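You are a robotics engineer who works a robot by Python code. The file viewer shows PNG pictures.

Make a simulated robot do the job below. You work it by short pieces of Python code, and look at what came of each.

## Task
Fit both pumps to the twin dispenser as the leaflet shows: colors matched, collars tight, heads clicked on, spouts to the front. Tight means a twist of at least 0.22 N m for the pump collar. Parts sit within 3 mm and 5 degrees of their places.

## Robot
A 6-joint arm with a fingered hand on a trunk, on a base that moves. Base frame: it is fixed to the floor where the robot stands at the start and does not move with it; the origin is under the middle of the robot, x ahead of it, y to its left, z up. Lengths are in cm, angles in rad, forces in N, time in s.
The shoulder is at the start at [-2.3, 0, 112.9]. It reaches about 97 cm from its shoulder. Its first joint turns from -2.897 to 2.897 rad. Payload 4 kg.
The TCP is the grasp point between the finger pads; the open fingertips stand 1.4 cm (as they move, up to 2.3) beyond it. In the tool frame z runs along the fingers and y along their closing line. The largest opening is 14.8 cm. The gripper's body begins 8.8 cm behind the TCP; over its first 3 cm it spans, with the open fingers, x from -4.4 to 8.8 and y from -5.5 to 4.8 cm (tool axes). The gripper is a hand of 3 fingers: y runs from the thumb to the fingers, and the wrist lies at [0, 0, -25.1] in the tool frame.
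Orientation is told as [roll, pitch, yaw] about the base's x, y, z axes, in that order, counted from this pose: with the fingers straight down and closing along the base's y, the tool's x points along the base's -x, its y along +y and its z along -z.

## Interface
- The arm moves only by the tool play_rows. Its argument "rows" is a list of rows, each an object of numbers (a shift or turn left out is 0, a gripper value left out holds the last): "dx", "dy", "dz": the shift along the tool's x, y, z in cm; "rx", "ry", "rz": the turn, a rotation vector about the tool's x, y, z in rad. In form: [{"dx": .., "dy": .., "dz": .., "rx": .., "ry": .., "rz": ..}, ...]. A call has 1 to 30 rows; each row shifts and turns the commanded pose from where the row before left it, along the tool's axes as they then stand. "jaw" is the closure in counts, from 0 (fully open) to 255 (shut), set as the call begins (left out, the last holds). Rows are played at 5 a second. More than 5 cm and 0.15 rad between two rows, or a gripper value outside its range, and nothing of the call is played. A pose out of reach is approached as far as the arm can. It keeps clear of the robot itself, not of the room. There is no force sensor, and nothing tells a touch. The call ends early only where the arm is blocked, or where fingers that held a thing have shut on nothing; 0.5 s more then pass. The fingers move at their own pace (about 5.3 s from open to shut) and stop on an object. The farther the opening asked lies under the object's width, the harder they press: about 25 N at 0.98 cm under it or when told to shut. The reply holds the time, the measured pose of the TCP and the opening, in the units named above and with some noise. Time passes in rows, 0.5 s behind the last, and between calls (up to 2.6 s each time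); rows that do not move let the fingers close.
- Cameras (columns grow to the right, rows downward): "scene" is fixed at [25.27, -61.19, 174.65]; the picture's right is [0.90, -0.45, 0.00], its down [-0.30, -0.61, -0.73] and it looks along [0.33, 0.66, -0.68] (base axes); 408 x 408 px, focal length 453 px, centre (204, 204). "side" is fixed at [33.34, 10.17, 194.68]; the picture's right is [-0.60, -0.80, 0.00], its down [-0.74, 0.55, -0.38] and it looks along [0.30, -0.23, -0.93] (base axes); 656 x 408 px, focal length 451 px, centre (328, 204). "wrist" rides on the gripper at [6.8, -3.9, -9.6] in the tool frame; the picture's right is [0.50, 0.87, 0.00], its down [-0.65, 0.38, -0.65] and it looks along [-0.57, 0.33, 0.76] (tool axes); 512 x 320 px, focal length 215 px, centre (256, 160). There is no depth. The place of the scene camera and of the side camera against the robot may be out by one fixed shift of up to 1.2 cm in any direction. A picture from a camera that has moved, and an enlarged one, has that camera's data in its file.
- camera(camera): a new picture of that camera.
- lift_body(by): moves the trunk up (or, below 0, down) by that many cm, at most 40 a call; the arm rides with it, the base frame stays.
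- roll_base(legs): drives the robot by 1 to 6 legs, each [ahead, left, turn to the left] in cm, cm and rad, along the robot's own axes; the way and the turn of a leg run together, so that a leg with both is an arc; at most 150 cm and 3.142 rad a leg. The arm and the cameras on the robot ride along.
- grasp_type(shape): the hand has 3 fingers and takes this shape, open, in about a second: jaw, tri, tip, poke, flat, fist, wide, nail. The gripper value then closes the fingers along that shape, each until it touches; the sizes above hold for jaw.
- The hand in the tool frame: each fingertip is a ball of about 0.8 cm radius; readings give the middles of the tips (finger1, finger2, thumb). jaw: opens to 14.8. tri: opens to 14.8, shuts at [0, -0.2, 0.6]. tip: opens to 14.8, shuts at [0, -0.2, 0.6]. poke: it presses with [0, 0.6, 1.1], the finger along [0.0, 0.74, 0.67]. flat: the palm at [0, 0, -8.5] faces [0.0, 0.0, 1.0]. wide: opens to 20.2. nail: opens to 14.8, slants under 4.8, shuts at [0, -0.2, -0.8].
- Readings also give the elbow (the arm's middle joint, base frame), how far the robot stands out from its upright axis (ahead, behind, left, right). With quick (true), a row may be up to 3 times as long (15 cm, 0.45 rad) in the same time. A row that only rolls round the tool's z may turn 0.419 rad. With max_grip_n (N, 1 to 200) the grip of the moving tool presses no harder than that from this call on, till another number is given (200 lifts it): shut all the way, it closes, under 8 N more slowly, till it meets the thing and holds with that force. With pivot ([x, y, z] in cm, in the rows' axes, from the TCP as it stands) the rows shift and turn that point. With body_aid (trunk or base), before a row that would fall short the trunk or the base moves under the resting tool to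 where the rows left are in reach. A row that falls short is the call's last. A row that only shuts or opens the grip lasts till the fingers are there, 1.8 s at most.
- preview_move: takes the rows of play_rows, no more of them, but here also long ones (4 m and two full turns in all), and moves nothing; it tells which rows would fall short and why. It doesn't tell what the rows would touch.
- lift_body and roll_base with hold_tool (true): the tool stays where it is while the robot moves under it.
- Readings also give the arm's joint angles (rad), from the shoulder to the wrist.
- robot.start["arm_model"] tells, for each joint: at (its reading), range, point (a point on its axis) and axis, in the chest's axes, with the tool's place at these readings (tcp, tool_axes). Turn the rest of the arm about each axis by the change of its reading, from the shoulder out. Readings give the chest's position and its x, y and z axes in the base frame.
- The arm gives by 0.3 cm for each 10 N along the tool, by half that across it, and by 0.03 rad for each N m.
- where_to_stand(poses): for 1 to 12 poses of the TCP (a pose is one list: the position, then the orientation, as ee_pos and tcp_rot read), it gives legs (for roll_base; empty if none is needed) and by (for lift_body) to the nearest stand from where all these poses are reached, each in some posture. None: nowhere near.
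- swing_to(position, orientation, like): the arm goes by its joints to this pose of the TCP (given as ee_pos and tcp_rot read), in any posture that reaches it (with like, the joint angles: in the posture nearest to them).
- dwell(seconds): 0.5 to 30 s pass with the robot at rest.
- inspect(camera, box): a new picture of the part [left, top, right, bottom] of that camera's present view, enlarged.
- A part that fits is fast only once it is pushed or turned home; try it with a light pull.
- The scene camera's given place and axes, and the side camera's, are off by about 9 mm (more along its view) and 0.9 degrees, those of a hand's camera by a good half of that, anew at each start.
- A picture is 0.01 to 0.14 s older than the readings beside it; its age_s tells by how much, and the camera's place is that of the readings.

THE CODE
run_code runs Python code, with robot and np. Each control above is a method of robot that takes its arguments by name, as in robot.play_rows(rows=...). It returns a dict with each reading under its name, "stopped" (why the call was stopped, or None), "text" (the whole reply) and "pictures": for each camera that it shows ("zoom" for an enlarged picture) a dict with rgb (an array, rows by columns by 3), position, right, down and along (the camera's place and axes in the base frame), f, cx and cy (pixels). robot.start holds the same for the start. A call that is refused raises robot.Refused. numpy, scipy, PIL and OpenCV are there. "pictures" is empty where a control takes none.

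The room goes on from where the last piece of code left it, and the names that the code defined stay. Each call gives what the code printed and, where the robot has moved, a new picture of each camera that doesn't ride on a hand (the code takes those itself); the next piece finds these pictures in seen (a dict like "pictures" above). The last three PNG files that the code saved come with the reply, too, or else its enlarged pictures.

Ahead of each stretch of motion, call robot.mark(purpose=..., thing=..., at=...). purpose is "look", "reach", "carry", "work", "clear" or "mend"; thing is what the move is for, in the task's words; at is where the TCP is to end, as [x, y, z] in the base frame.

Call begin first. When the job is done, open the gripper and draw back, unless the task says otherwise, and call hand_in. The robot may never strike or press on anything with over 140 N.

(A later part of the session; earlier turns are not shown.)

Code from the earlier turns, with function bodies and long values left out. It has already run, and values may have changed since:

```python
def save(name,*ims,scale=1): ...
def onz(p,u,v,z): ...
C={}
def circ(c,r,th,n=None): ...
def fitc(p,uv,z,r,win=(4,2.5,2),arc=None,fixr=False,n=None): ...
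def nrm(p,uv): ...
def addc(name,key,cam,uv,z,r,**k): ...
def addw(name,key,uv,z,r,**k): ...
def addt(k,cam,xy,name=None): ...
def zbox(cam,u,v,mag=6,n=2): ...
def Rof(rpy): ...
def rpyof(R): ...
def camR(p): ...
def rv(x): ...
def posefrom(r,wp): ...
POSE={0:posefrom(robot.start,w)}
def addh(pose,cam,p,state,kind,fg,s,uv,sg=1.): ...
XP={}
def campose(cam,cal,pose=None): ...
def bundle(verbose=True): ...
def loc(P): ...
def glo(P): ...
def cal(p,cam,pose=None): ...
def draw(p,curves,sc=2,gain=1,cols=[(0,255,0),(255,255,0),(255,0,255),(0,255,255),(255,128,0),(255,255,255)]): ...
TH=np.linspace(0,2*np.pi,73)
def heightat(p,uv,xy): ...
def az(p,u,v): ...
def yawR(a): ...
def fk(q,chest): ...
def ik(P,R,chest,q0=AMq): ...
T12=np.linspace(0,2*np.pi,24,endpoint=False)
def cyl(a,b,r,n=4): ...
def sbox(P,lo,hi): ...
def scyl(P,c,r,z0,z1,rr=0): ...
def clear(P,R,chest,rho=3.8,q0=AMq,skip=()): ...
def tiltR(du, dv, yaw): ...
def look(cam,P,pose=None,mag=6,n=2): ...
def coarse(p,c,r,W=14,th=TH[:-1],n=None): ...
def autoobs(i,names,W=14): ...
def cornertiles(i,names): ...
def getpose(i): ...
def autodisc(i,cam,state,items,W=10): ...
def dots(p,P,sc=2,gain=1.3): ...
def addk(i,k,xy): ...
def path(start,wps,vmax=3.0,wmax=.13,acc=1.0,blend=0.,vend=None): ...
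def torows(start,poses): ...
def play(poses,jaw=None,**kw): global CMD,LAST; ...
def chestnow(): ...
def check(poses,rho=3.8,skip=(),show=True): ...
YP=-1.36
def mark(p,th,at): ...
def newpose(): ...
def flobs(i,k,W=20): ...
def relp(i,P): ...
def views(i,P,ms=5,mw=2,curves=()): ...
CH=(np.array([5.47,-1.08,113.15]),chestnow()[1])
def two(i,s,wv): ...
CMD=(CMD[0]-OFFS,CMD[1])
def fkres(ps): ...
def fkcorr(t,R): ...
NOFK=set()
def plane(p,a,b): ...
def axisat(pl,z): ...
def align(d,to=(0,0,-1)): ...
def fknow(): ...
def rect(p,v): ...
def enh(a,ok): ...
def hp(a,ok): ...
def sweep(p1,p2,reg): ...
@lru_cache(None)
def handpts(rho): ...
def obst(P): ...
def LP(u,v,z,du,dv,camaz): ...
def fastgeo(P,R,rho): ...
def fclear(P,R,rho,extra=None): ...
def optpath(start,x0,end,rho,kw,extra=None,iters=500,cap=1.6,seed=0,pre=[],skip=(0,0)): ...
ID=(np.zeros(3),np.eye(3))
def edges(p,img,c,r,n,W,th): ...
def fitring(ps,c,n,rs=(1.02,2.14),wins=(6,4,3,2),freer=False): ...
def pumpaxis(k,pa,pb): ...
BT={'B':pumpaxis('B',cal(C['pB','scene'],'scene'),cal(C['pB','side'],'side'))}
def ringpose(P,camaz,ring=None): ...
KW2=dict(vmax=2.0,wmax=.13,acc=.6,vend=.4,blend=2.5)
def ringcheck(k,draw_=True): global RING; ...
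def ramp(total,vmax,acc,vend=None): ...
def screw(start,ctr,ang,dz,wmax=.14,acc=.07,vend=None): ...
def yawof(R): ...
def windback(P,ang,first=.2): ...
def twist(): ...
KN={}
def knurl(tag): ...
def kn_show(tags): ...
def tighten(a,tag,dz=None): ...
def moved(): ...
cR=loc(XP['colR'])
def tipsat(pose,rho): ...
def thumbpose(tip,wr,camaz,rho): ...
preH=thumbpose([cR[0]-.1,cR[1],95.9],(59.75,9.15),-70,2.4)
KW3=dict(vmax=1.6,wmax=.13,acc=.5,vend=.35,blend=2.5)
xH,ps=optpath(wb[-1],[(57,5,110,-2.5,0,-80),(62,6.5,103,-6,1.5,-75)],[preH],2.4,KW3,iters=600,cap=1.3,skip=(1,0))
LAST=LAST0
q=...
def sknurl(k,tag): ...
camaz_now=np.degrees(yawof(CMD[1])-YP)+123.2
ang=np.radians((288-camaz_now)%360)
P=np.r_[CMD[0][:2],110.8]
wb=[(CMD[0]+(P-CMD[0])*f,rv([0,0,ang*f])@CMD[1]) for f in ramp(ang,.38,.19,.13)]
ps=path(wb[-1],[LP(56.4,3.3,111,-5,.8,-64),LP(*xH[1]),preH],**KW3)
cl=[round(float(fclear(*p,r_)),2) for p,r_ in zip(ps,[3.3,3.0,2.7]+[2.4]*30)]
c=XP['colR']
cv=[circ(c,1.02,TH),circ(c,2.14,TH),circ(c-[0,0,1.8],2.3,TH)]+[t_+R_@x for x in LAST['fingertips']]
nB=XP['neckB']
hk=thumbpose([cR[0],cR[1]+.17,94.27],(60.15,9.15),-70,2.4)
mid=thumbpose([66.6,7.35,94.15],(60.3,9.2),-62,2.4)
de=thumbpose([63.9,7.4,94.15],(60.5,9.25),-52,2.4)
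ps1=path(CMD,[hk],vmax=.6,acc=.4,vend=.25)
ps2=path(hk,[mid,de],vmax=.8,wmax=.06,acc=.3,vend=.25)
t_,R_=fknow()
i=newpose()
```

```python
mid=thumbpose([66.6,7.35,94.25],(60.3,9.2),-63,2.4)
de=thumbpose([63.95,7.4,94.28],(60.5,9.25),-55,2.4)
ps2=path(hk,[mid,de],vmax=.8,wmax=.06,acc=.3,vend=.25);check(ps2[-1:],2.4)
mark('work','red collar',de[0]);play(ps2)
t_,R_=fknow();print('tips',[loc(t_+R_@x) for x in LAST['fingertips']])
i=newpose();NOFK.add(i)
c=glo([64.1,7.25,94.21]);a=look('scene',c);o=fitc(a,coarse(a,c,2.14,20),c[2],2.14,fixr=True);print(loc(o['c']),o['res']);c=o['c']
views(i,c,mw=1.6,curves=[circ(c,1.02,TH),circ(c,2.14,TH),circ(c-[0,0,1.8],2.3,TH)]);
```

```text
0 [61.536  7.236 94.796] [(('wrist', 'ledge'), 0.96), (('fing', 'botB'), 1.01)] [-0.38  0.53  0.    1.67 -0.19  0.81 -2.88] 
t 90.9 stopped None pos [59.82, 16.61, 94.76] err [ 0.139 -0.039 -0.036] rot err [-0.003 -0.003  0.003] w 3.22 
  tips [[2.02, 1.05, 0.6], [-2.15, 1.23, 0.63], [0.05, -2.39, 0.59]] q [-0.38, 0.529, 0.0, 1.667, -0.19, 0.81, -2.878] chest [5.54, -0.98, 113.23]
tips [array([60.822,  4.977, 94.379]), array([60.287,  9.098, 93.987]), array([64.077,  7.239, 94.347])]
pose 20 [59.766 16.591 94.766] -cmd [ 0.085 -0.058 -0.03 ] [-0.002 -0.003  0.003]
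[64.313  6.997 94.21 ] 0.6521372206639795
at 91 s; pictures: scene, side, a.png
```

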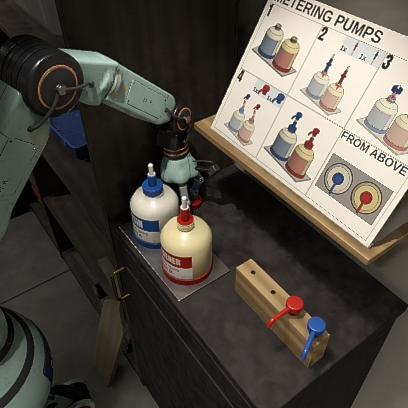

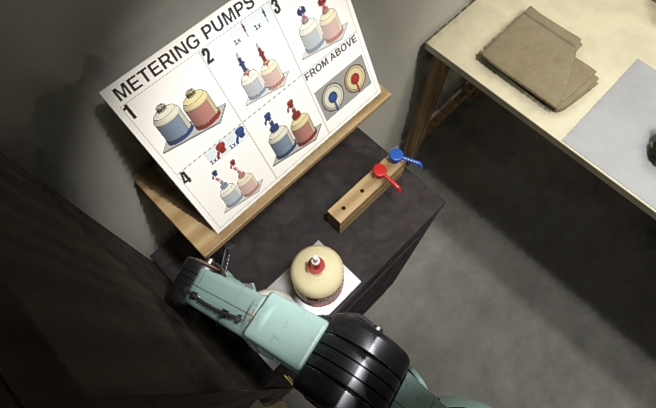

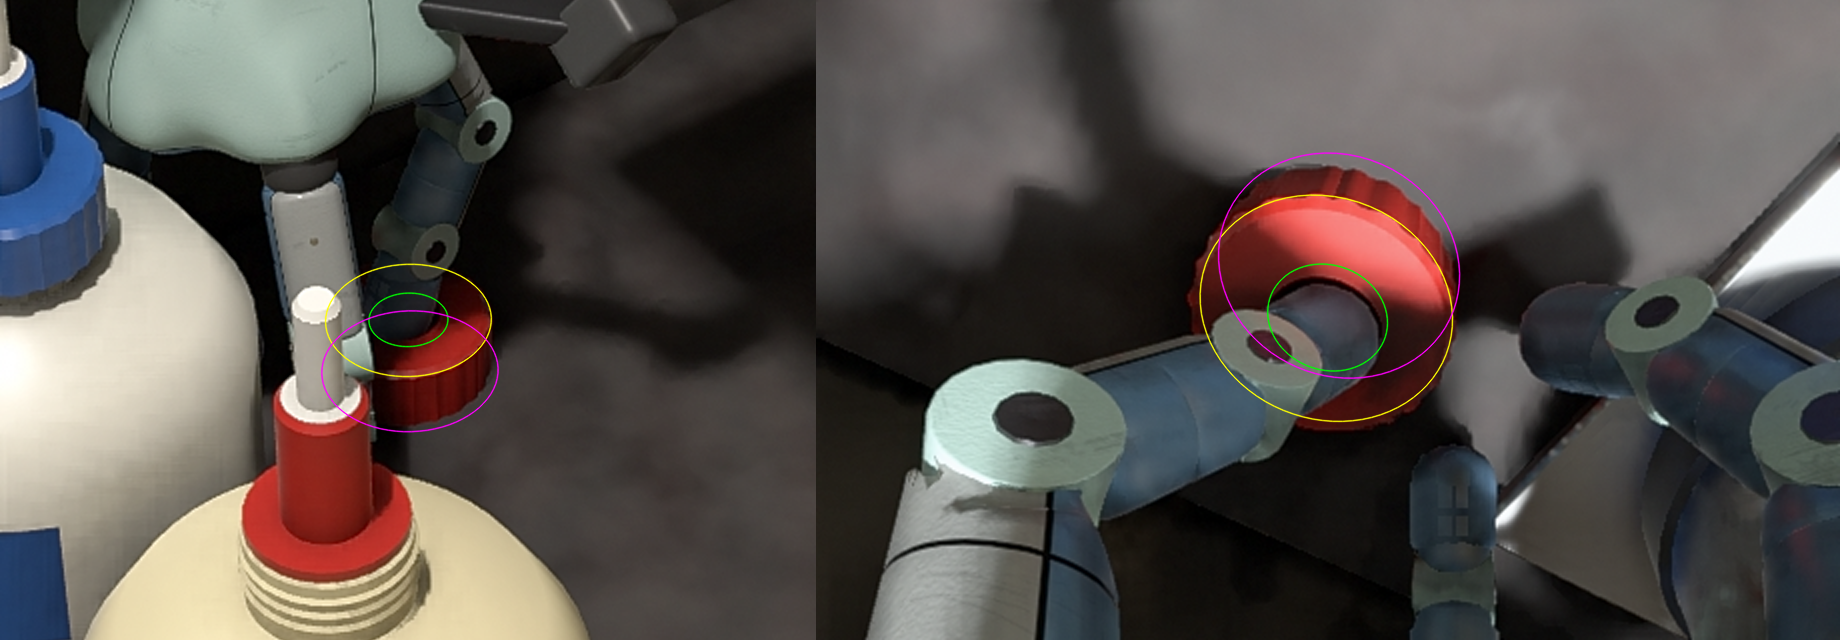

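```python
a=look('scene',glo([64.2,7.3,94]),n=4);b=look('wrist',glo([64.2,7.3,94]),20,mag=3,n=4)
c,n=fitring([a,b],glo([64.15,7.3,94.21]),[0,0,1],wins=(12,10,8,6,4,3,2));print(loc(c),loc(n))
cv=[circ(c,1.02,TH,n),circ(c,2.14,TH,n),circ(c-1.8*n,2.3,TH,n)]
save('a.png',draw(a,cv,3,1.5)[292:932,300:900],draw(b,cv,2,1.3))
```

```text
ring [62.363 17.049 94.255 -0.015  0.037  0.039] 0.5076486921886789 325
[64.247  7.217 94.255] [-0.009  0.039  0.999]
at 91 s; pictures: a.png
```

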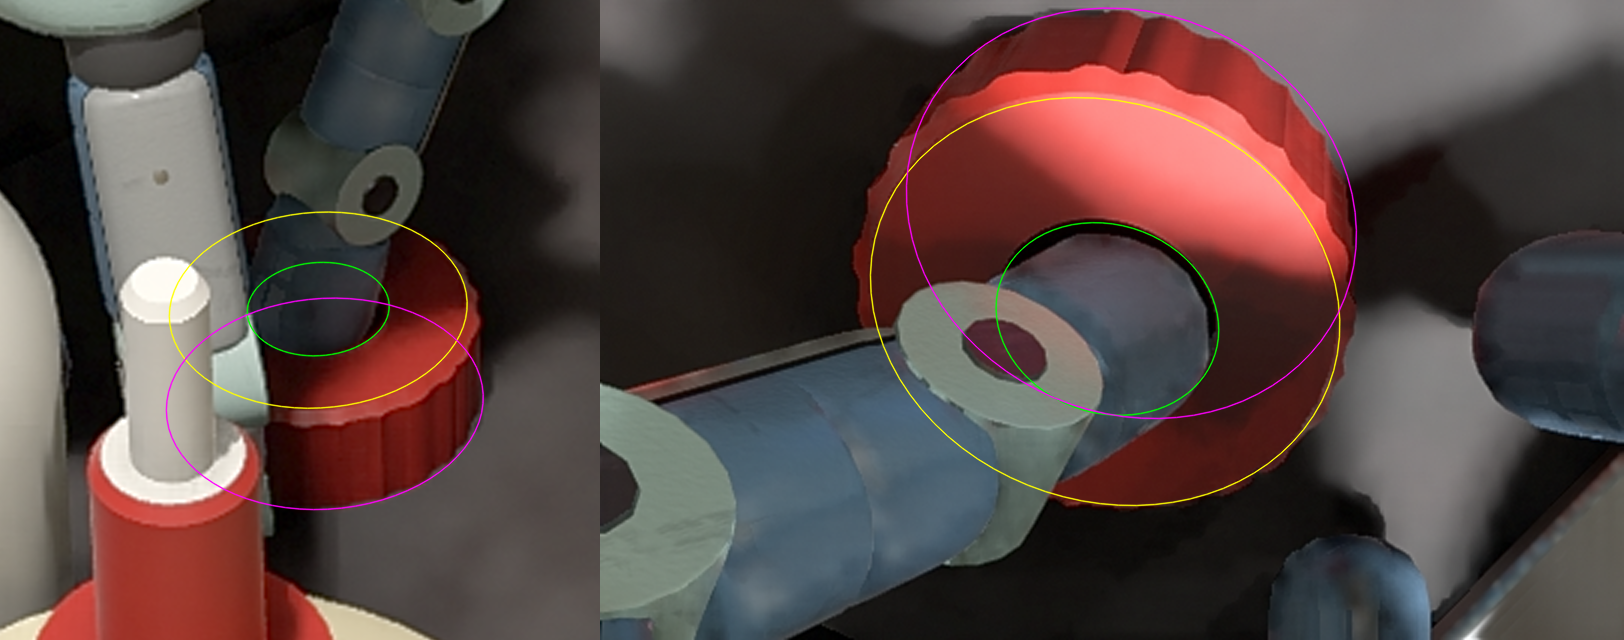

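```python
up=thumbpose([64.1,7.4,95.7],(60.3,9.25),-57,2.4)
WG=(60.55,9.2);gu,gv=64.08,7.33
preG=LP(gu-.1,gv,95.9,60.2-gu+.1,WG[1]-gv,-66);gR=LP(gu,gv,94.2,WG[0]-gu,WG[1]-gv,-68)
p1=path(CMD,[up],vmax=.8,acc=.5,vend=.8);p2=path(up,[preG,gR],vmax=.7,wmax=.06,acc=.5,vend=.22,blend=.6)
check(p1,2.4);wc=check(p2,np.minimum(3.62,2.7+.3*np.arange(len(p2))));print(tipsat(gR,3.62),tipsat(gR,2.9));assert wc>.55
mark('reach','red collar',gR[0]);play(p1)
a=look('scene',glo([64.2,7.3,94]),n=3);o=fitc(a,coarse(a,glo([64.25,7.2,94.21]),1.02,10),94.21,1.02,fixr=True);print(loc(o['c']),o['res']);cR2=o['c']
assert np.linalg.norm(loc(cR2)[:2]-[64.25,7.2])<.3
play(p2,jaw=158)
t_,R_=fknow();print('tips',[loc(t_+R_@x) for x in LAST['fingertips']])
play([CMD],jaw=255,max_grip_n=10)
i=newpose();NOFK.add(i);t_,R_=getpose(i);print('tips',[loc(t_+R_@x) for x in LAST['fingertips']])
pw=look('wrist',[0,0,0.3],ID,mag=3,n=4);c0=R_.T@(cR2-t_);n0=R_.T@[0,0,1]
c,n=fitring([pw],onz(pw,*coarse(pw,c0,1.02,25,n=n0),c0[2]),n0,wins=(10,8,6,4,3,2));RING=(c,n)
print('tool',c,n,'world',loc(t_+R_@c),loc(R_@n));cw,nw=t_+R_@c,R_@n
views(i,cR2,mw=2.4,curves=[circ(cw,1.02,TH,nw),circ(cw,2.14,TH,nw)]);
```

```text
0 [61.569  7.255 95.124] [(('fing', 'botB'), 0.98), (('wrist', 'ledge'), 1.01)] [-0.38  0.52  0.    1.67 -0.19  0.81 -2.87] 
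1 [61.621  7.285 95.65 ] [(('fing', 'botB'), 0.94), (('wrist', 'ledge'), 1.03)] [-0.38  0.51  0.    1.67 -0.19  0.82 -2.86] 
2 [61.674  7.316 96.176] [(('fing', 'botB'), 0.9), (('wrist', 'cab'), 1.08)] [-0.38  0.5   0.    1.67 -0.19  0.82 -2.84] 
0 [62.106  7.319 96.124] [(('fing', 'botB'), 1.07), (('wrist', 'cab'), 1.11)] [-0.38  0.5   0.    1.67 -0.19  0.8  -2.81] 
1 [62.712  7.322 96.052] [(('wrist', 'ledge'), 1.11), (('wrist', 'cab'), 1.13)] [-0.38  0.5   0.    1.68 -0.2   0.77 -2.76] 
2 [63.318  7.326 95.979] [(('wrist', 'ledge'), 1.07), (('wrist', 'cab'), 1.12)] [-0.38  0.5   0.    1.68 -0.22  0.75 -2.71] 
3 [63.799  7.329 95.79 ] [(('fing', 'cab'), 0.93), (('wrist', 'ledge'), 1.02)] [-0.38  0.51  0.    1.68 -0.23  0.72 -2.66] 
4 [64.01   7.33  95.345] [(('fing', 'cab'), 0.87), (('wrist', 'ledge'), 1.0)] [-0.38  0.52  0.    1.68 -0.24  0.71 -2.63] 
5 [64.046  7.33  94.774] [(('fing', 'cab'), 0.84), (('wrist', 'ledge'), 0.9)] [-0.38  0.53  0.    1.68 -0.24  0.7  -2.62] 
6 [64.069  7.33  94.391] [(('wrist', 'ledge'), 0.78), (('fing', 'cab'), 0.83)] [-0.38  0.54  0.    1.68 -0.24  0.7  -2.61] 
7 [64.08  7.33 94.2 ] [(('wrist', 'ledge'), 0.75), (('fing', 'cab'), 0.82)] [-0.38  0.54  0.    1.68 -0.24  0.7  -2.61] 
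[[61.943  4.429 93.507]
 [62.84  10.625 93.167]
 [67.711  6.802 94.149]] [[62.385  4.997 93.527]
 [63.103  9.961 93.255]
 [67.005  6.898 94.042]]
t 91.9 stopped None pos [59.8, 16.63, 96.31] err [-0.005 -0.12   0.134] rot err [-0.005  0.001 -0.   ] w 3.22 
  tips [[2.02, 1.05, 0.6], [-2.15, 1.23, 0.63], [0.05, -2.39, 0.59]] q [-0.382, 0.501, 0.0, 1.667, -0.188, 0.829, -2.845] chest [5.55, -0.99, 113.23]
[64.273  7.304 94.21 ] 0.10234877777263202
t 94.1 stopped None pos [62.16, 17.03, 94.5] err [-0.02  -0.105  0.3  ] rot err [ 0.007  0.002 -0.   ] w 5.7 
  tips [[3.05, 1.81, 0.56], [-3.09, 1.76, 0.68], [-0.03, -3.56, 0.61]] q [-0.374, 0.539, 0.0, 1.669, -0.222, 0.702, -2.627] chest [5.38, -0.96, 113.22]
tips [array([62.032,  4.399, 93.756]), array([62.975, 10.454, 93.355]), array([67.741,  6.718, 94.357])]
t 95.5 stopped None pos [62.25, 16.98, 94.3] err [ 0.07  -0.155  0.1  ] rot err [ 0.004  0.001 -0.   ] w 4.33 
  tips [[2.34, 1.32, 0.54], [-2.72, 1.5, 0.49], [-0.03, -2.71, 0.43]] q [-0.375, 0.541, 0.0, 1.67, -0.229, 0.7, -2.62] chest [5.43, -0.97, 113.22]
pose 21 [62.202 16.992 94.261] -cmd [ 0.022 -0.143  0.061] [ 0.004  0.001 -0.   ]
tips [array([62.527,  5.012, 93.65 ]), array([63.068, 10.041, 93.416]), array([66.799,  6.821, 94.238])]
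ring [-0.149  0.033 -0.03   0.047 -0.136  0.   ] 0.18038072239889347 262
tool [-0.149  0.033 -0.03 ] [ 0.047 -0.134 -0.99 ] world [64.064  7.339 94.279] [-0.014  0.006  1.   ]
at 96 s; pictures: scene, side, a.png
```

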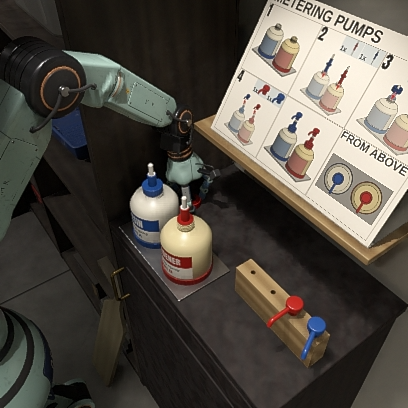

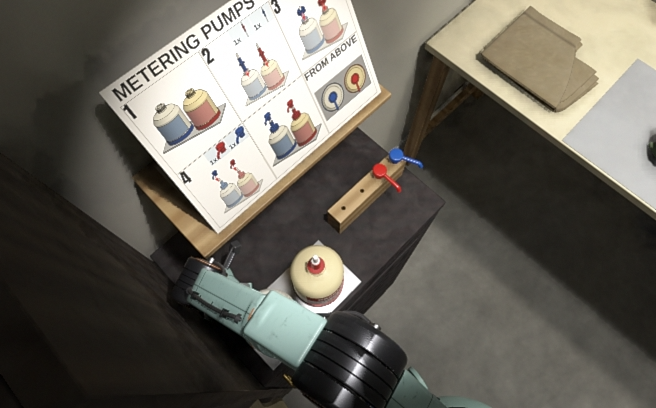

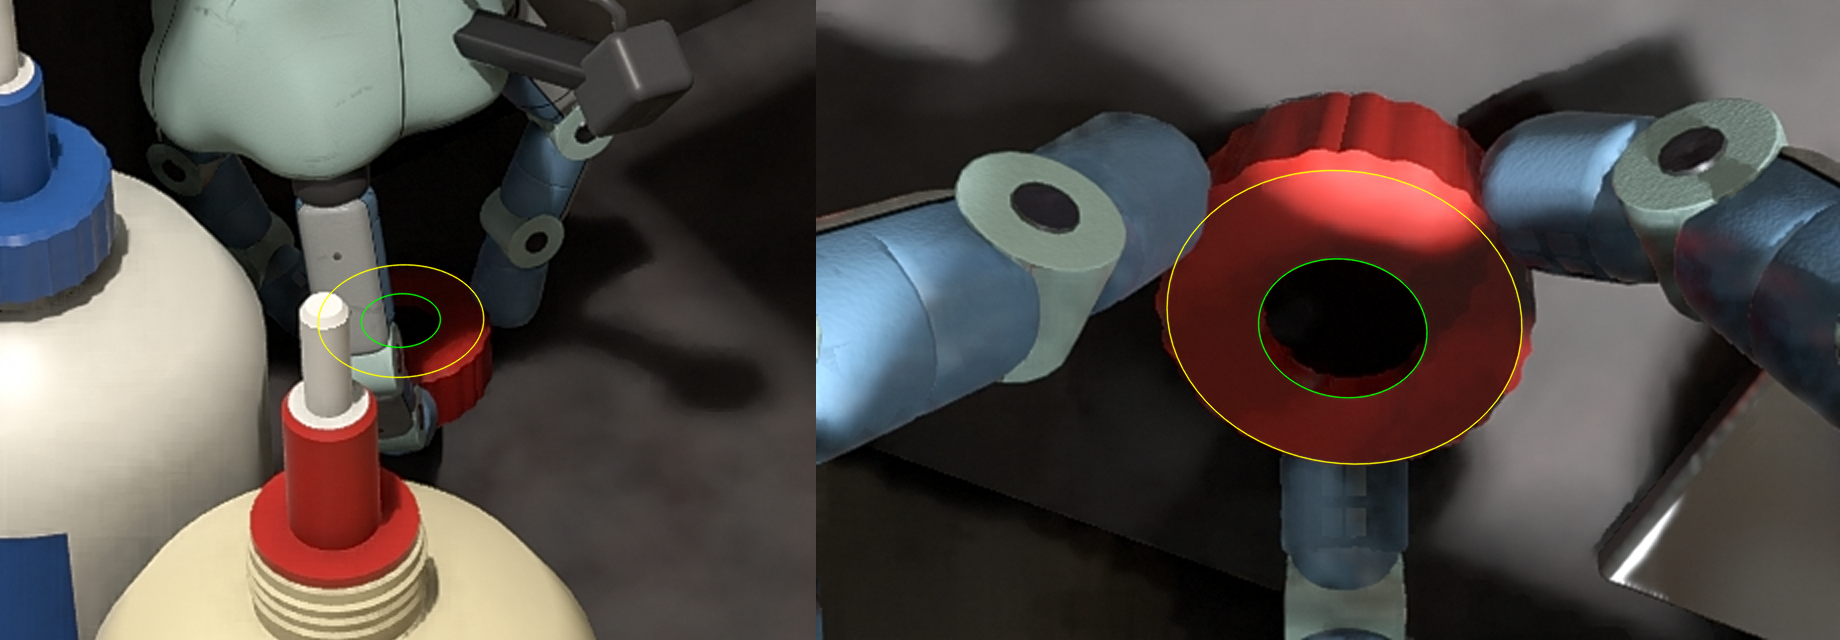

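```python
nR=XP['neckR'];BT['R']=pumpaxis('R',look('scene',nR+[0,0,3],n=3),look('side',nR+[0,0,3],n=3))
mark('carry','red collar',np.r_[BT['R'][:2],108.8])
play(path(CMD,[LP(63.95,7.1,96.2,-4.1,1.8,-68)],vmax=1.0,acc=.4,vend=.7))
pw=look('wrist',[0,0,0.3],ID,mag=3,n=3);c,n=fitring([pw],*RING,wins=(10,8,6,4,3,2));print(c-RING[0],n-RING[1]);RING=(c,n)
held=np.vstack([circ(c,2.35,T12,n),circ(c-1.8*n,2.35,T12,n)])
endp=ringpose(np.r_[BT['R'][:2],116.6],265)
xD,ps=optpath(CMD,[(63.3,5.5,102.7,-8.5,1,-73),(57.6,2,110,-4.5,0,-85),(54.5,-5,117.2,-3.5,1,-90)],[endp],3.0,KW2,extra=held,iters=700,cap=1.3)
check(ps,3.0);print([round(float(fclear(*p,3.0,held)),1) for p in ps])
save('a.png',draw(pw,[circ(c,1.02,TH,n),circ(c,2.14,TH,n),circ(c-1.8*n,2.3,TH,n)],2,1.5))
```

```text
barrel top (array([ 52.25 ,  -0.92 , 111.006]), [0.0, 0.0]) [0.027 0.11  3.706]
t 96.7 stopped None pos [62.21, 16.94, 96.29] err [0.123 0.053 0.09 ] rot err [-0.004  0.004 -0.001] w 4.33 
  tips [[2.34, 1.32, 0.54], [-2.72, 1.5, 0.49], [-0.03, -2.71, 0.43]] q [-0.377, 0.499, 0.0, 1.681, -0.239, 0.714, -2.615] chest [5.51, -0.99, 113.32]
ring [-0.155  0.04  -0.025  0.043 -0.128  0.   ] 0.17506909809946536 261
[-0.007  0.007  0.006] [-0.004  0.008 -0.001]
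4.215279343438388 [[ 63.1   4.2 100.9  -7.4   3.7 -65.3]
 [ 57.8  -1.  109.7  -4.4   0.9 -93.7]
 [ 53.2  -6.3 117.3  -3.8   0.3 -95.2]]
0 [63.862  6.795 96.694] [(('wrist', 'cab'), 1.43), (('l6', 'ledge'), 1.5)] [-0.38  0.48  0.    1.71 -0.26  0.69 -2.6 ] 
1 [63.687  6.186 97.682] [(('l6', 'ledge'), 1.35), (('fing', 'botB'), 1.48)] [-0.38  0.45  0.    1.74 -0.3   0.68 -2.58] 
2 [63.412  5.275 99.16 ] [(('fing', 'botB'), 1.38), (('l6', 'ledge'), 1.42)] [-0.38  0.4   0.    1.78 -0.37  0.65 -2.54] 
3 [ 62.933   4.298 100.759] [(('fing', 'botB'), 1.48), (('cam', 'ledge'), 1.64)] [-0.37  0.35  0.    1.82 -0.4   0.65 -2.51] 
4 [ 62.229   3.369 102.3  ] [(('cam', 'ledge'), 1.52), (('fing', 'botB'), 1.68)] [-0.36  0.31  0.    1.83 -0.38  0.67 -2.49] 
5 [ 61.34    2.479 103.793] [(('hand', 'ledge'), 1.59), (('fing', 'botB'), 1.59)] [-0.33  0.27  0.    1.84 -0.31  0.71 -2.49] 
6 [ 60.432   1.593 105.282] [(('hand', 'ledge'), 1.62), (('fing', 'botB'), 1.85)] [-0.31  0.23  0.    1.84 -0.25  0.75 -2.48] 
7 [ 59.524   0.707 106.771] [(('hand', 'ledge'), 1.85), (('fing', 'ledge'), 2.02)] [-0.28  0.2   0.    1.84 -0.2   0.79 -2.47] 
8 [ 58.618  -0.183 108.259] [(('fing', 'ledge'), 1.86), (('hand', 'ledge'), 2.66)] [-0.25  0.16  0.    1.83 -0.14  0.84 -2.46] 
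9 [ 57.727  -1.106 109.735] [(('fing', 'ledge'), 1.8), (('fing', 'botR'), 3.49)] [-0.22  0.13  0.    1.83 -0.1   0.88 -2.46] 
10 [ 56.854  -2.068 111.196] [(('fing', 'ledge'), 2.18), (('fing', 'pumpR'), 3.18)] [-0.19  0.1   0.    1.83 -0.08  0.92 -2.48] 
11 [ 55.995  -3.059 112.648] [(('fing', 'pumpR'), 2.38), (('fing', 'ledge'), 2.96)] [-0.17  0.06  0.    1.83 -0.06  0.96 -2.51] 
12 [ 55.137  -4.052 114.098] [(('fing', 'pumpR'), 1.73), (('fing', 'pumpB'), 3.82)] [-0.14  0.03  0.    1.83 -0.04  0.99 -2.54] 
13 [ 54.278  -5.047 115.543] [(('fing', 'pumpR'), 1.56), (('fing', 'pumpB'), 4.63)] [-0.11  0.    0.    1.82 -0.03  1.03 -2.57] 
14 [ 53.384  -6.185 116.558] [(('fing', 'pumpR'), 1.67), (('fing', 'pumpB'), 5.69)] [-0.09 -0.02  0.    1.81 -0.03  1.07 -2.59] 
15 [ 52.629  -7.249 116.909] [(('fing', 'pumpR'), 2.23), (('fing', 'pumpB'), 6.47)] [-0.07 -0.03  0.    1.81 -0.05  1.1  -2.59] 
16 [ 52.036  -8.157 116.842] [(('fing', 'pumpR'), 2.78), (('fing', 'pumpB'), 7.03)] [-0.06 -0.03  0.    1.81 -0.08  1.12 -2.59] 
17 [ 51.629  -8.803 116.672] [(('fing', 'pumpR'), 3.21), (('fing', 'botR'), 7.33)] [-0.06 -0.03  0.    1.82 -0.11  1.13 -2.58] 
18 [ 51.426  -9.127 116.587] [(('fing', 'pumpR'), 3.16), (('fing', 'botR'), 7.14)] [-0.06 -0.03  0.    1.82 -0.12  1.13 -2.58] 
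[1.4, 1.3, 1.4, 1.5, 1.5, 1.6, 1.6, 1.5, 1.9, 1.8, 2.2, 2.4, 1.7, 1.6, 1.3, 1.4, 1.4, 1.8, 2.1]
at 97 s; pictures: scene, side, a.png
```

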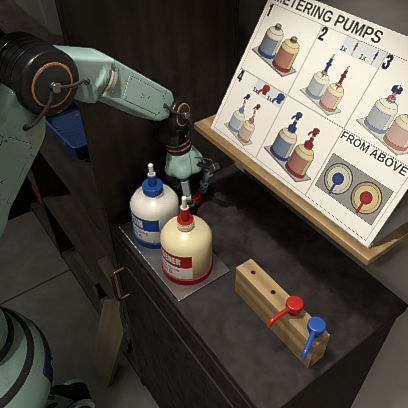

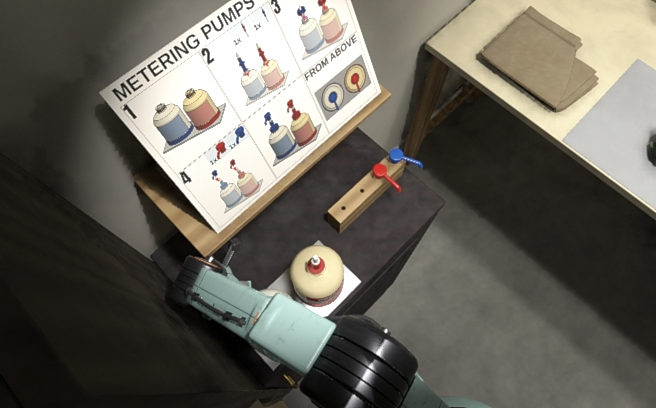

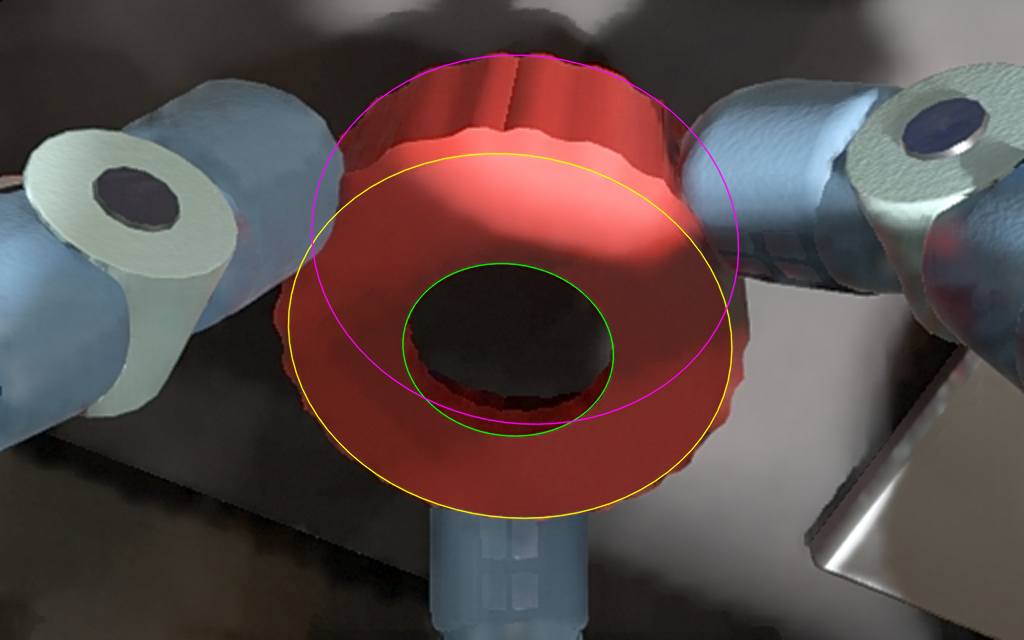

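```python
e1=ringpose(np.r_[BT['R'][:2],117.0],268);e2=ringpose(np.r_[BT['R'][:2]+[.03,.07],112.2],268)
ps=path(CMD,[LP(63.1,4.2,100.9,-7.4,3,-67),LP(57.8,-1,109.7,-4.4,1,-92),LP(53.4,-6.1,117.4,-3.5,1.5,-92),e1,e2],**{**KW2,'blend':2.2,'vend':.3})
cl=[round(float(fclear(*p,3.0,held)),1) for p in ps];print(cl);assert min(cl)>.8
play(ps);i=newpose();print(fknow()[0]-CMD[0]);POSE[i]=((POSE[i][0]+fknow()[0])/2,POSE[i][1])
pw=look('wrist',[0,0,0.3],ID,mag=3,n=3);c,n=fitring([pw],*RING,wins=(10,8,6,4,3,2));print(c-RING[0],n-RING[1]);RING=(c,n)
t_,R_=getpose(i);cw,nw=t_+R_@c,R_@n;print(cw-BT['R'],nw)
views(i,cw,ms=6,mw=2.5,curves=[circ(cw,1.02,TH,nw),circ(cw,2.14,TH,nw),np.array([BT['R']-[0,0,3],BT['R']+[0,0,2.6]])]);
```

```text
[1.4, 1.1, 1.2, 1.4, 1.6, 1.6, 1.6, 1.6, 1.8, 1.6, 2.1, 2.2, 1.8, 1.6, 1.6, 1.6, 1.5, 1.6, 1.6, 1.2, 1.2, 1.2]
t 101.4 stopped None pos [52.27, -1.05, 112.24] err [ 0.013 -0.04   0.053] rot err [-0.006  0.     0.002] w 4.26 
  tips [[2.24, 1.27, 0.6], [-2.55, 1.54, 0.58], [-0.03, -2.71, 0.43]] q [-0.059, 0.009, 0.0, 1.908, -0.127, 1.004, -2.618] chest [5.51, -0.99, 113.32]
pose 22 [ 52.232  -1.034 112.204] -cmd [-0.025 -0.025  0.017] [-0.006 -0.001  0.001]
[ 0.002 -0.132  0.029]
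ring [-0.105  0.027 -0.022  0.04  -0.116 -0.   ] 0.20378557883976367 252
[ 0.051 -0.012  0.003] [-0.003  0.011 -0.002]
[ 0.009 -0.06   1.217] [-0.011  0.013  1.   ]
at 101 s; pictures: scene, side, a.png
```

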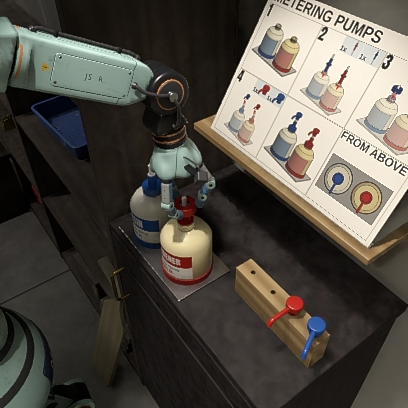

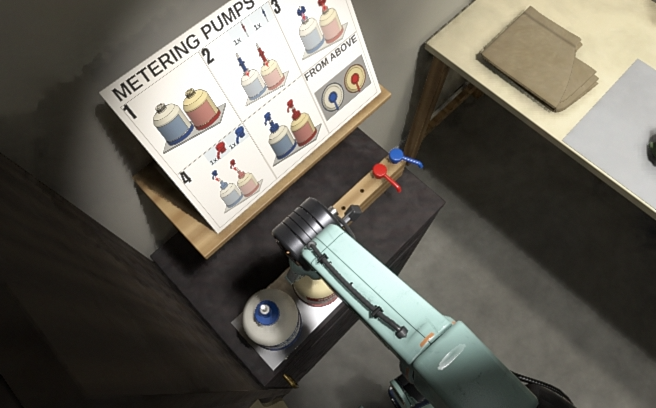

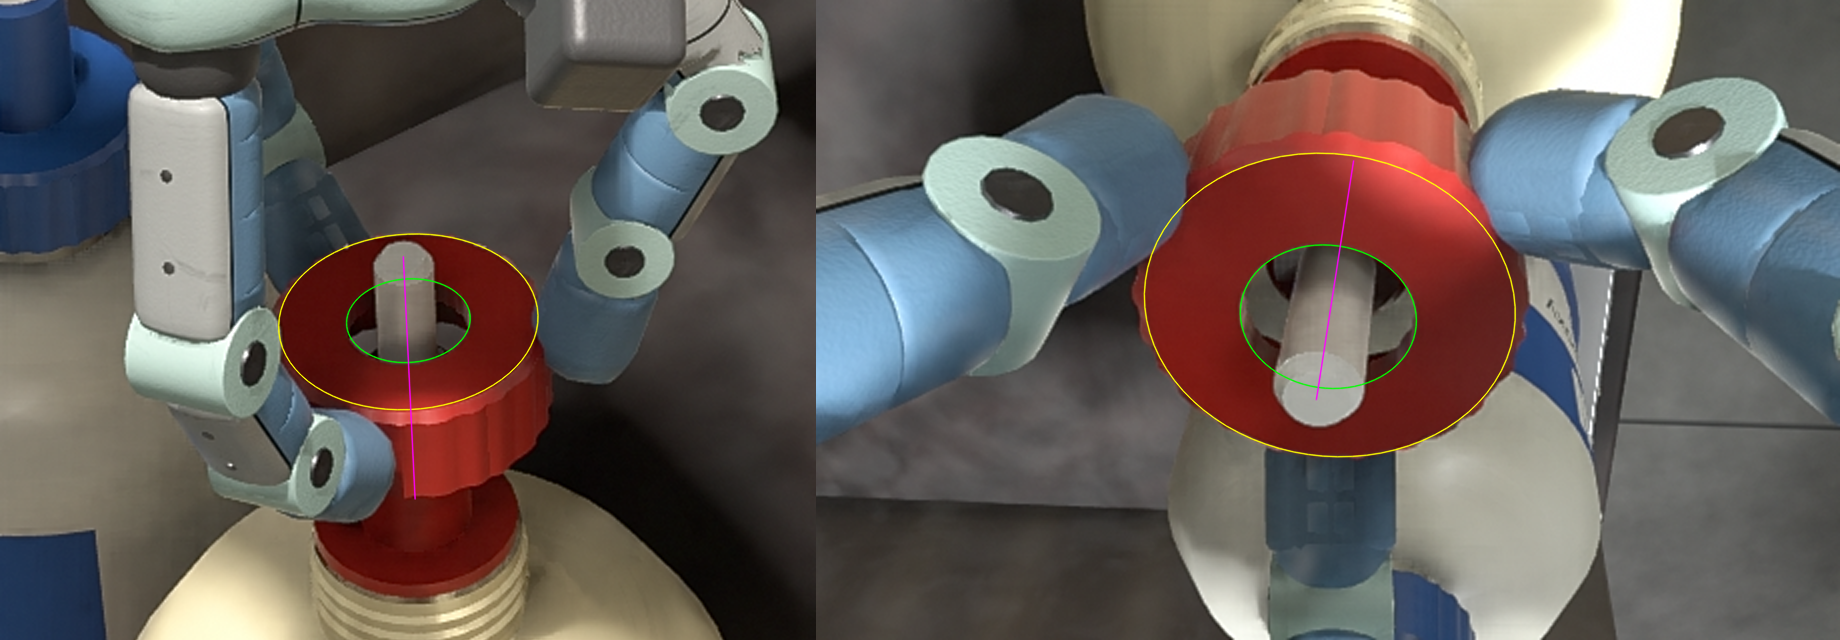

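```python
s=CMD;Rn=align(nw,(0,0,1))@s[1]
ps=path(CMD,[(s[0]+[0,.04,-.7],Rn),(s[0]+[-.03,-.04,-3.55],Rn)],vmax=.5,acc=.3,vend=.12)
play(ps);ringcheck('R');
```

```text
t 103.5 stopped None pos [52.22, -1.18, 108.75] err [-0.007 -0.13   0.113] rot err [-0.003  0.     0.001] w 4.29 
  tips [[2.26, 1.39, 0.47], [-2.55, 1.54, 0.58], [-0.03, -2.71, 0.43]] q [-0.045, 0.052, 0.0, 1.957, -0.11, 0.922, -2.63] chest [5.47, -0.97, 113.32]
pose 23 [ 52.216  -1.158 108.824] -cmd [-0.011 -0.108  0.187] [-0.004 -0.     0.   ]
fk-cmd [ 0.027 -0.195  0.164]
ring [-0.095  0.044 -0.107  0.039 -0.11  -0.   ] 0.1658880744341568 224
slip [ 0.01   0.017 -0.085] [-0.001  0.006 -0.001]
ring-neck [ 0.006 -0.073  1.606] [-0.004  0.001  1.   ]
ring [ 52.13   -1.229 109.114   0.     -0.     -0.   ] 0.1886511915601693 230
scene ring [-0.093 -0.199  1.814] [ 0. -0.  1.] [-0.006  0.003  1.598]
at 104 s; pictures: scene, side, a.png
```

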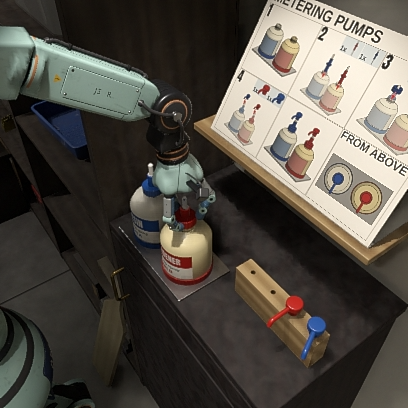

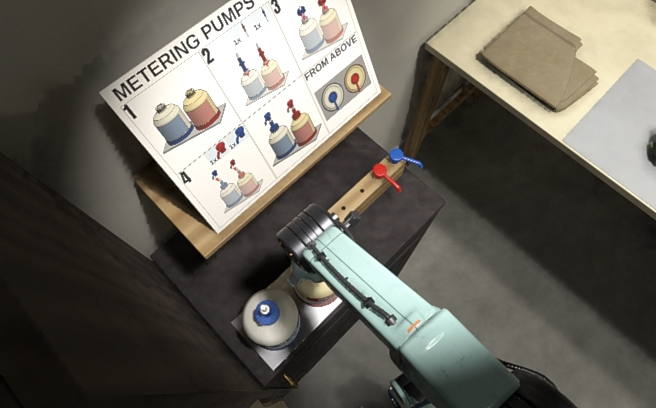

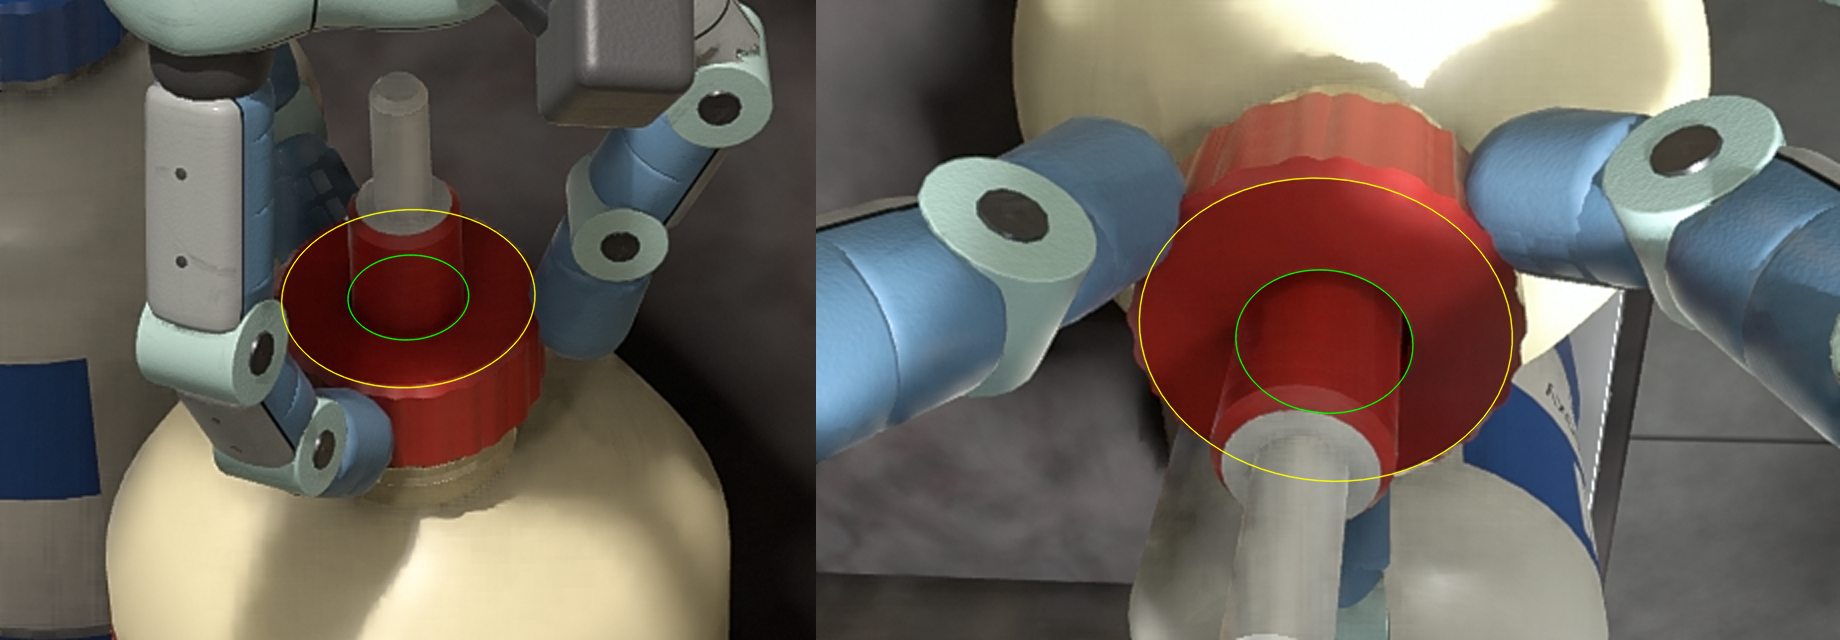

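```python
THING='red collar';nR=XP['neckR']
ps=screw(CMD,nR+[0,.09,0],2.4,-.15);assert check(ps,3.0,skip=[('fing','botR')],show=False)>.8
mark('work',THING,ps[-1][0]);play(ps);i,cw,nw=ringcheck('R')
assert cw[2]-nR[2]<1.58
P=np.r_[nR[:2]+[0,.08],108.4];ang=2.4+.12
ps=windback(P,ang);q=ik(*ps[-1],CH,np.r_[LAST['joint angles'][:6],-2.8])[0];print(q,check(ps,3.6,show=False));assert q[6]>-2.92
mark('work',THING,P)
play([CMD],jaw=158);play(ps);play([CMD],jaw=255,max_grip_n=12);print('twist',twist())
ps=screw(CMD,CMD[0],5.7,-.37,wmax=.36,acc=.18,vend=.12)
mark('work',THING,ps[-1][0]);play(ps);print('twist',twist())
RING=(np.array([0,0,-.45]),np.array([0,0,-1.]));ringcheck('R');
```

```text
t 107.7 stopped None pos [52.17, -0.94, 108.69] err [ 0.024 -0.078  0.203] rot err [ 0.001 -0.003  0.001] w 4.41 
  tips [[2.4, 1.28, 0.53], [-2.57, 1.58, 0.37], [-0.03, -2.71, 0.43]] q [-0.002, 0.171, 0.0, 1.792, -0.005, 1.162, -0.335] chest [5.5, -0.95, 113.32]
pose 24 [ 52.166  -0.962 108.695] -cmd [ 0.02  -0.1    0.207] [ 0.001 -0.002  0.   ]
fk-cmd [ 0.024 -0.181  0.243]
ring [-0.043  0.027 -0.174  0.035 -0.112 -0.   ] 0.1716376225786423 215
slip [ 0.053 -0.018 -0.066] [-0.003 -0.003  0.   ]
ring-neck [ 0.005 -0.017  1.586] [-0.002 -0.     1.   ]
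ring [ 52.005  -1.533 109.291  -0.006   0.008  -0.   ] 0.20229262923148944 206
scene ring [-0.218 -0.503  1.99 ] [-0.006  0.008  1.   ] [-0.001  0.     1.45 ]
Traceback (most recent call last):
  File "code61", line 4, in <module>
    assert cw[2]-nR[2]<1.58
           ^^^^^^^^^^^^^^^^
AssertionError
at 108 s; pictures: scene, side, a.png
```

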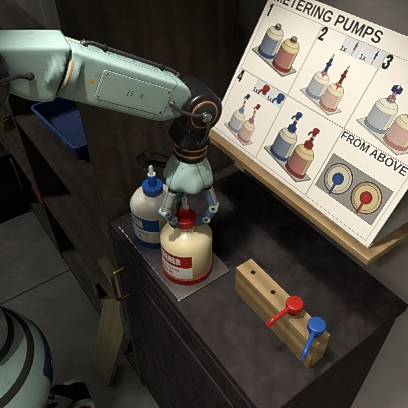

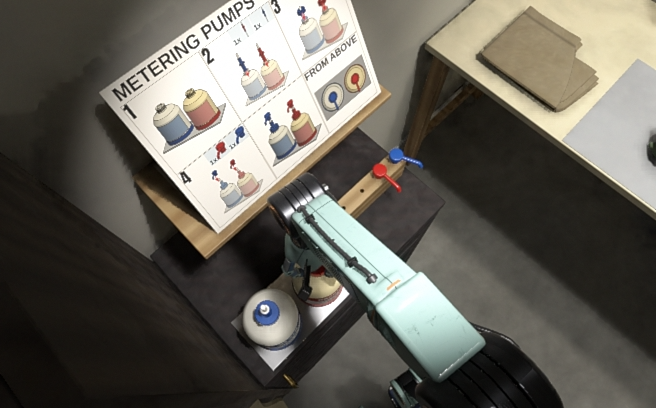

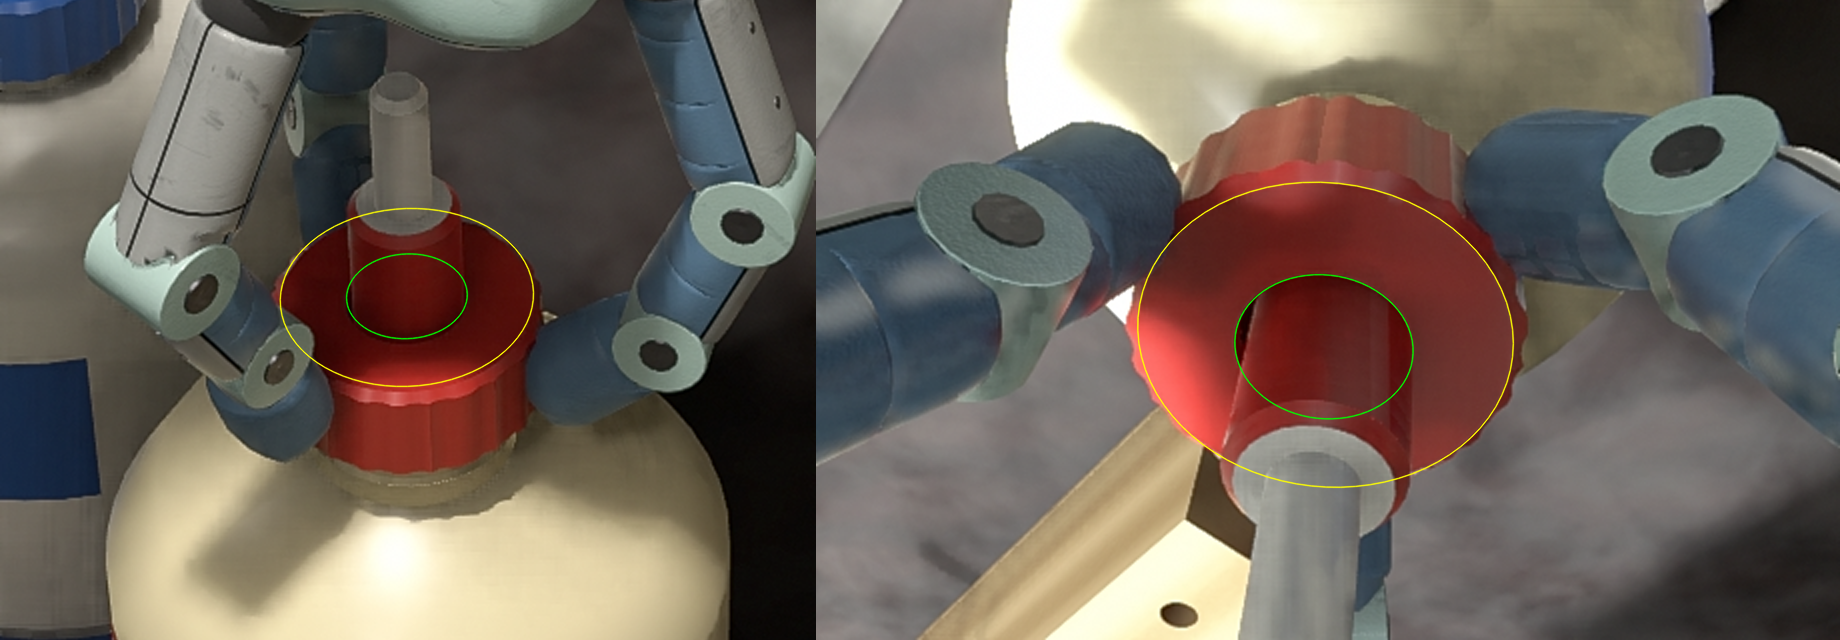

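```python
P=np.r_[nR[:2]+[0,.1],108.4];ang=2.4+.12
ps=windback(P,ang);q=ik(*ps[-1],CH,np.r_[LAST['joint angles'][:6],-2.8])[0];print(q,check(ps,3.6,show=False));assert q[6]>-2.92
mark('work',THING,P)
play([CMD],jaw=158);play(ps);play([CMD],jaw=255,max_grip_n=12);print('twist',twist())
ps=screw(CMD,CMD[0],5.7,-.36,wmax=.36,acc=.18,vend=.12)
mark('work',THING,ps[-1][0]);play(ps);print('twist',twist())
RING=(np.array([0,0,-.45]),np.array([0,0,-1.]));ringcheck('R');
```

```text
[-0.004  0.104  0.     1.889 -0.001  1.02  -2.854] 0.6
t 108.9 stopped None pos [52.12, -0.98, 108.53] err [-0.026 -0.118  0.043] rot err [-0.    -0.001 -0.   ] w 5.68 
  tips [[3.21, 1.82, 0.65], [-3.1, 1.83, 0.52], [-0.07, -3.49, 0.58]] q [-0.002, 0.173, 0.0, 1.794, -0.005, 1.159, -0.332] chest [5.51, -0.99, 113.32]
t 111.3 stopped None pos [52.27, -1.16, 108.36] err [ 0.047 -0.23  -0.04 ] rot err [ 0.001 -0.     0.002] w 5.7 
  tips [[3.21, 1.82, 0.65], [-3.1, 1.83, 0.52], [-0.02, -3.53, 0.65]] q [0.003, 0.106, 0.0, 1.89, 0.003, 1.016, -2.864] chest [5.51, -0.99, 113.32]
t 112.7 stopped None pos [52.32, -1.18, 108.32] err [ 0.097 -0.25  -0.08 ] rot err [ 0.001 -0.002 -0.002] w 4.21 
  tips [[2.43, 1.4, 0.46], [-2.52, 1.48, 0.47], [0.03, -2.65, 0.63]] q [0.003, 0.106, 0.0, 1.89, 0.002, 1.014, -2.861] chest [5.53, -1.0, 113.32]
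twist -0.000827797277165379
t 116.7 stopped None pos [52.3, -1.17, 108.07] err [ 0.077 -0.24   0.03 ] rot err [-0.    -0.002 -0.004] w 4.02 
  tips [[2.28, 1.33, 0.6], [-2.54, 1.39, 0.51], [0.03, -2.65, 0.63]] q [0.002, 0.108, 0.0, 1.897, -0.002, 1.004, 2.847] chest [5.56, -0.98, 113.32]
twist -0.005709793567806867
pose 25 [ 52.26   -1.122 108.036] -cmd [ 0.037 -0.192 -0.004] [-0.002 -0.003 -0.005]
fk-cmd [ 0.032 -0.232  0.064]
ring [-0.055  0.026 -0.389  0.005 -0.006 -0.   ] 0.17996505189839468 229
slip [-0.055  0.026  0.061] [ 0.005 -0.006  0.   ]
ring-neck [-0.009 -0.073  1.17 ] [ 0.004 -0.001  1.   ]
ring [ 51.632  -2.474 109.944  -0.007   0.024  -0.   ] 0.42180354823499655 179
scene ring [-0.59  -1.444  2.643] [-0.007  0.024  1.   ] [ 0.028 -0.012  1.097]
at 117 s; pictures: scene, side, a.png
```

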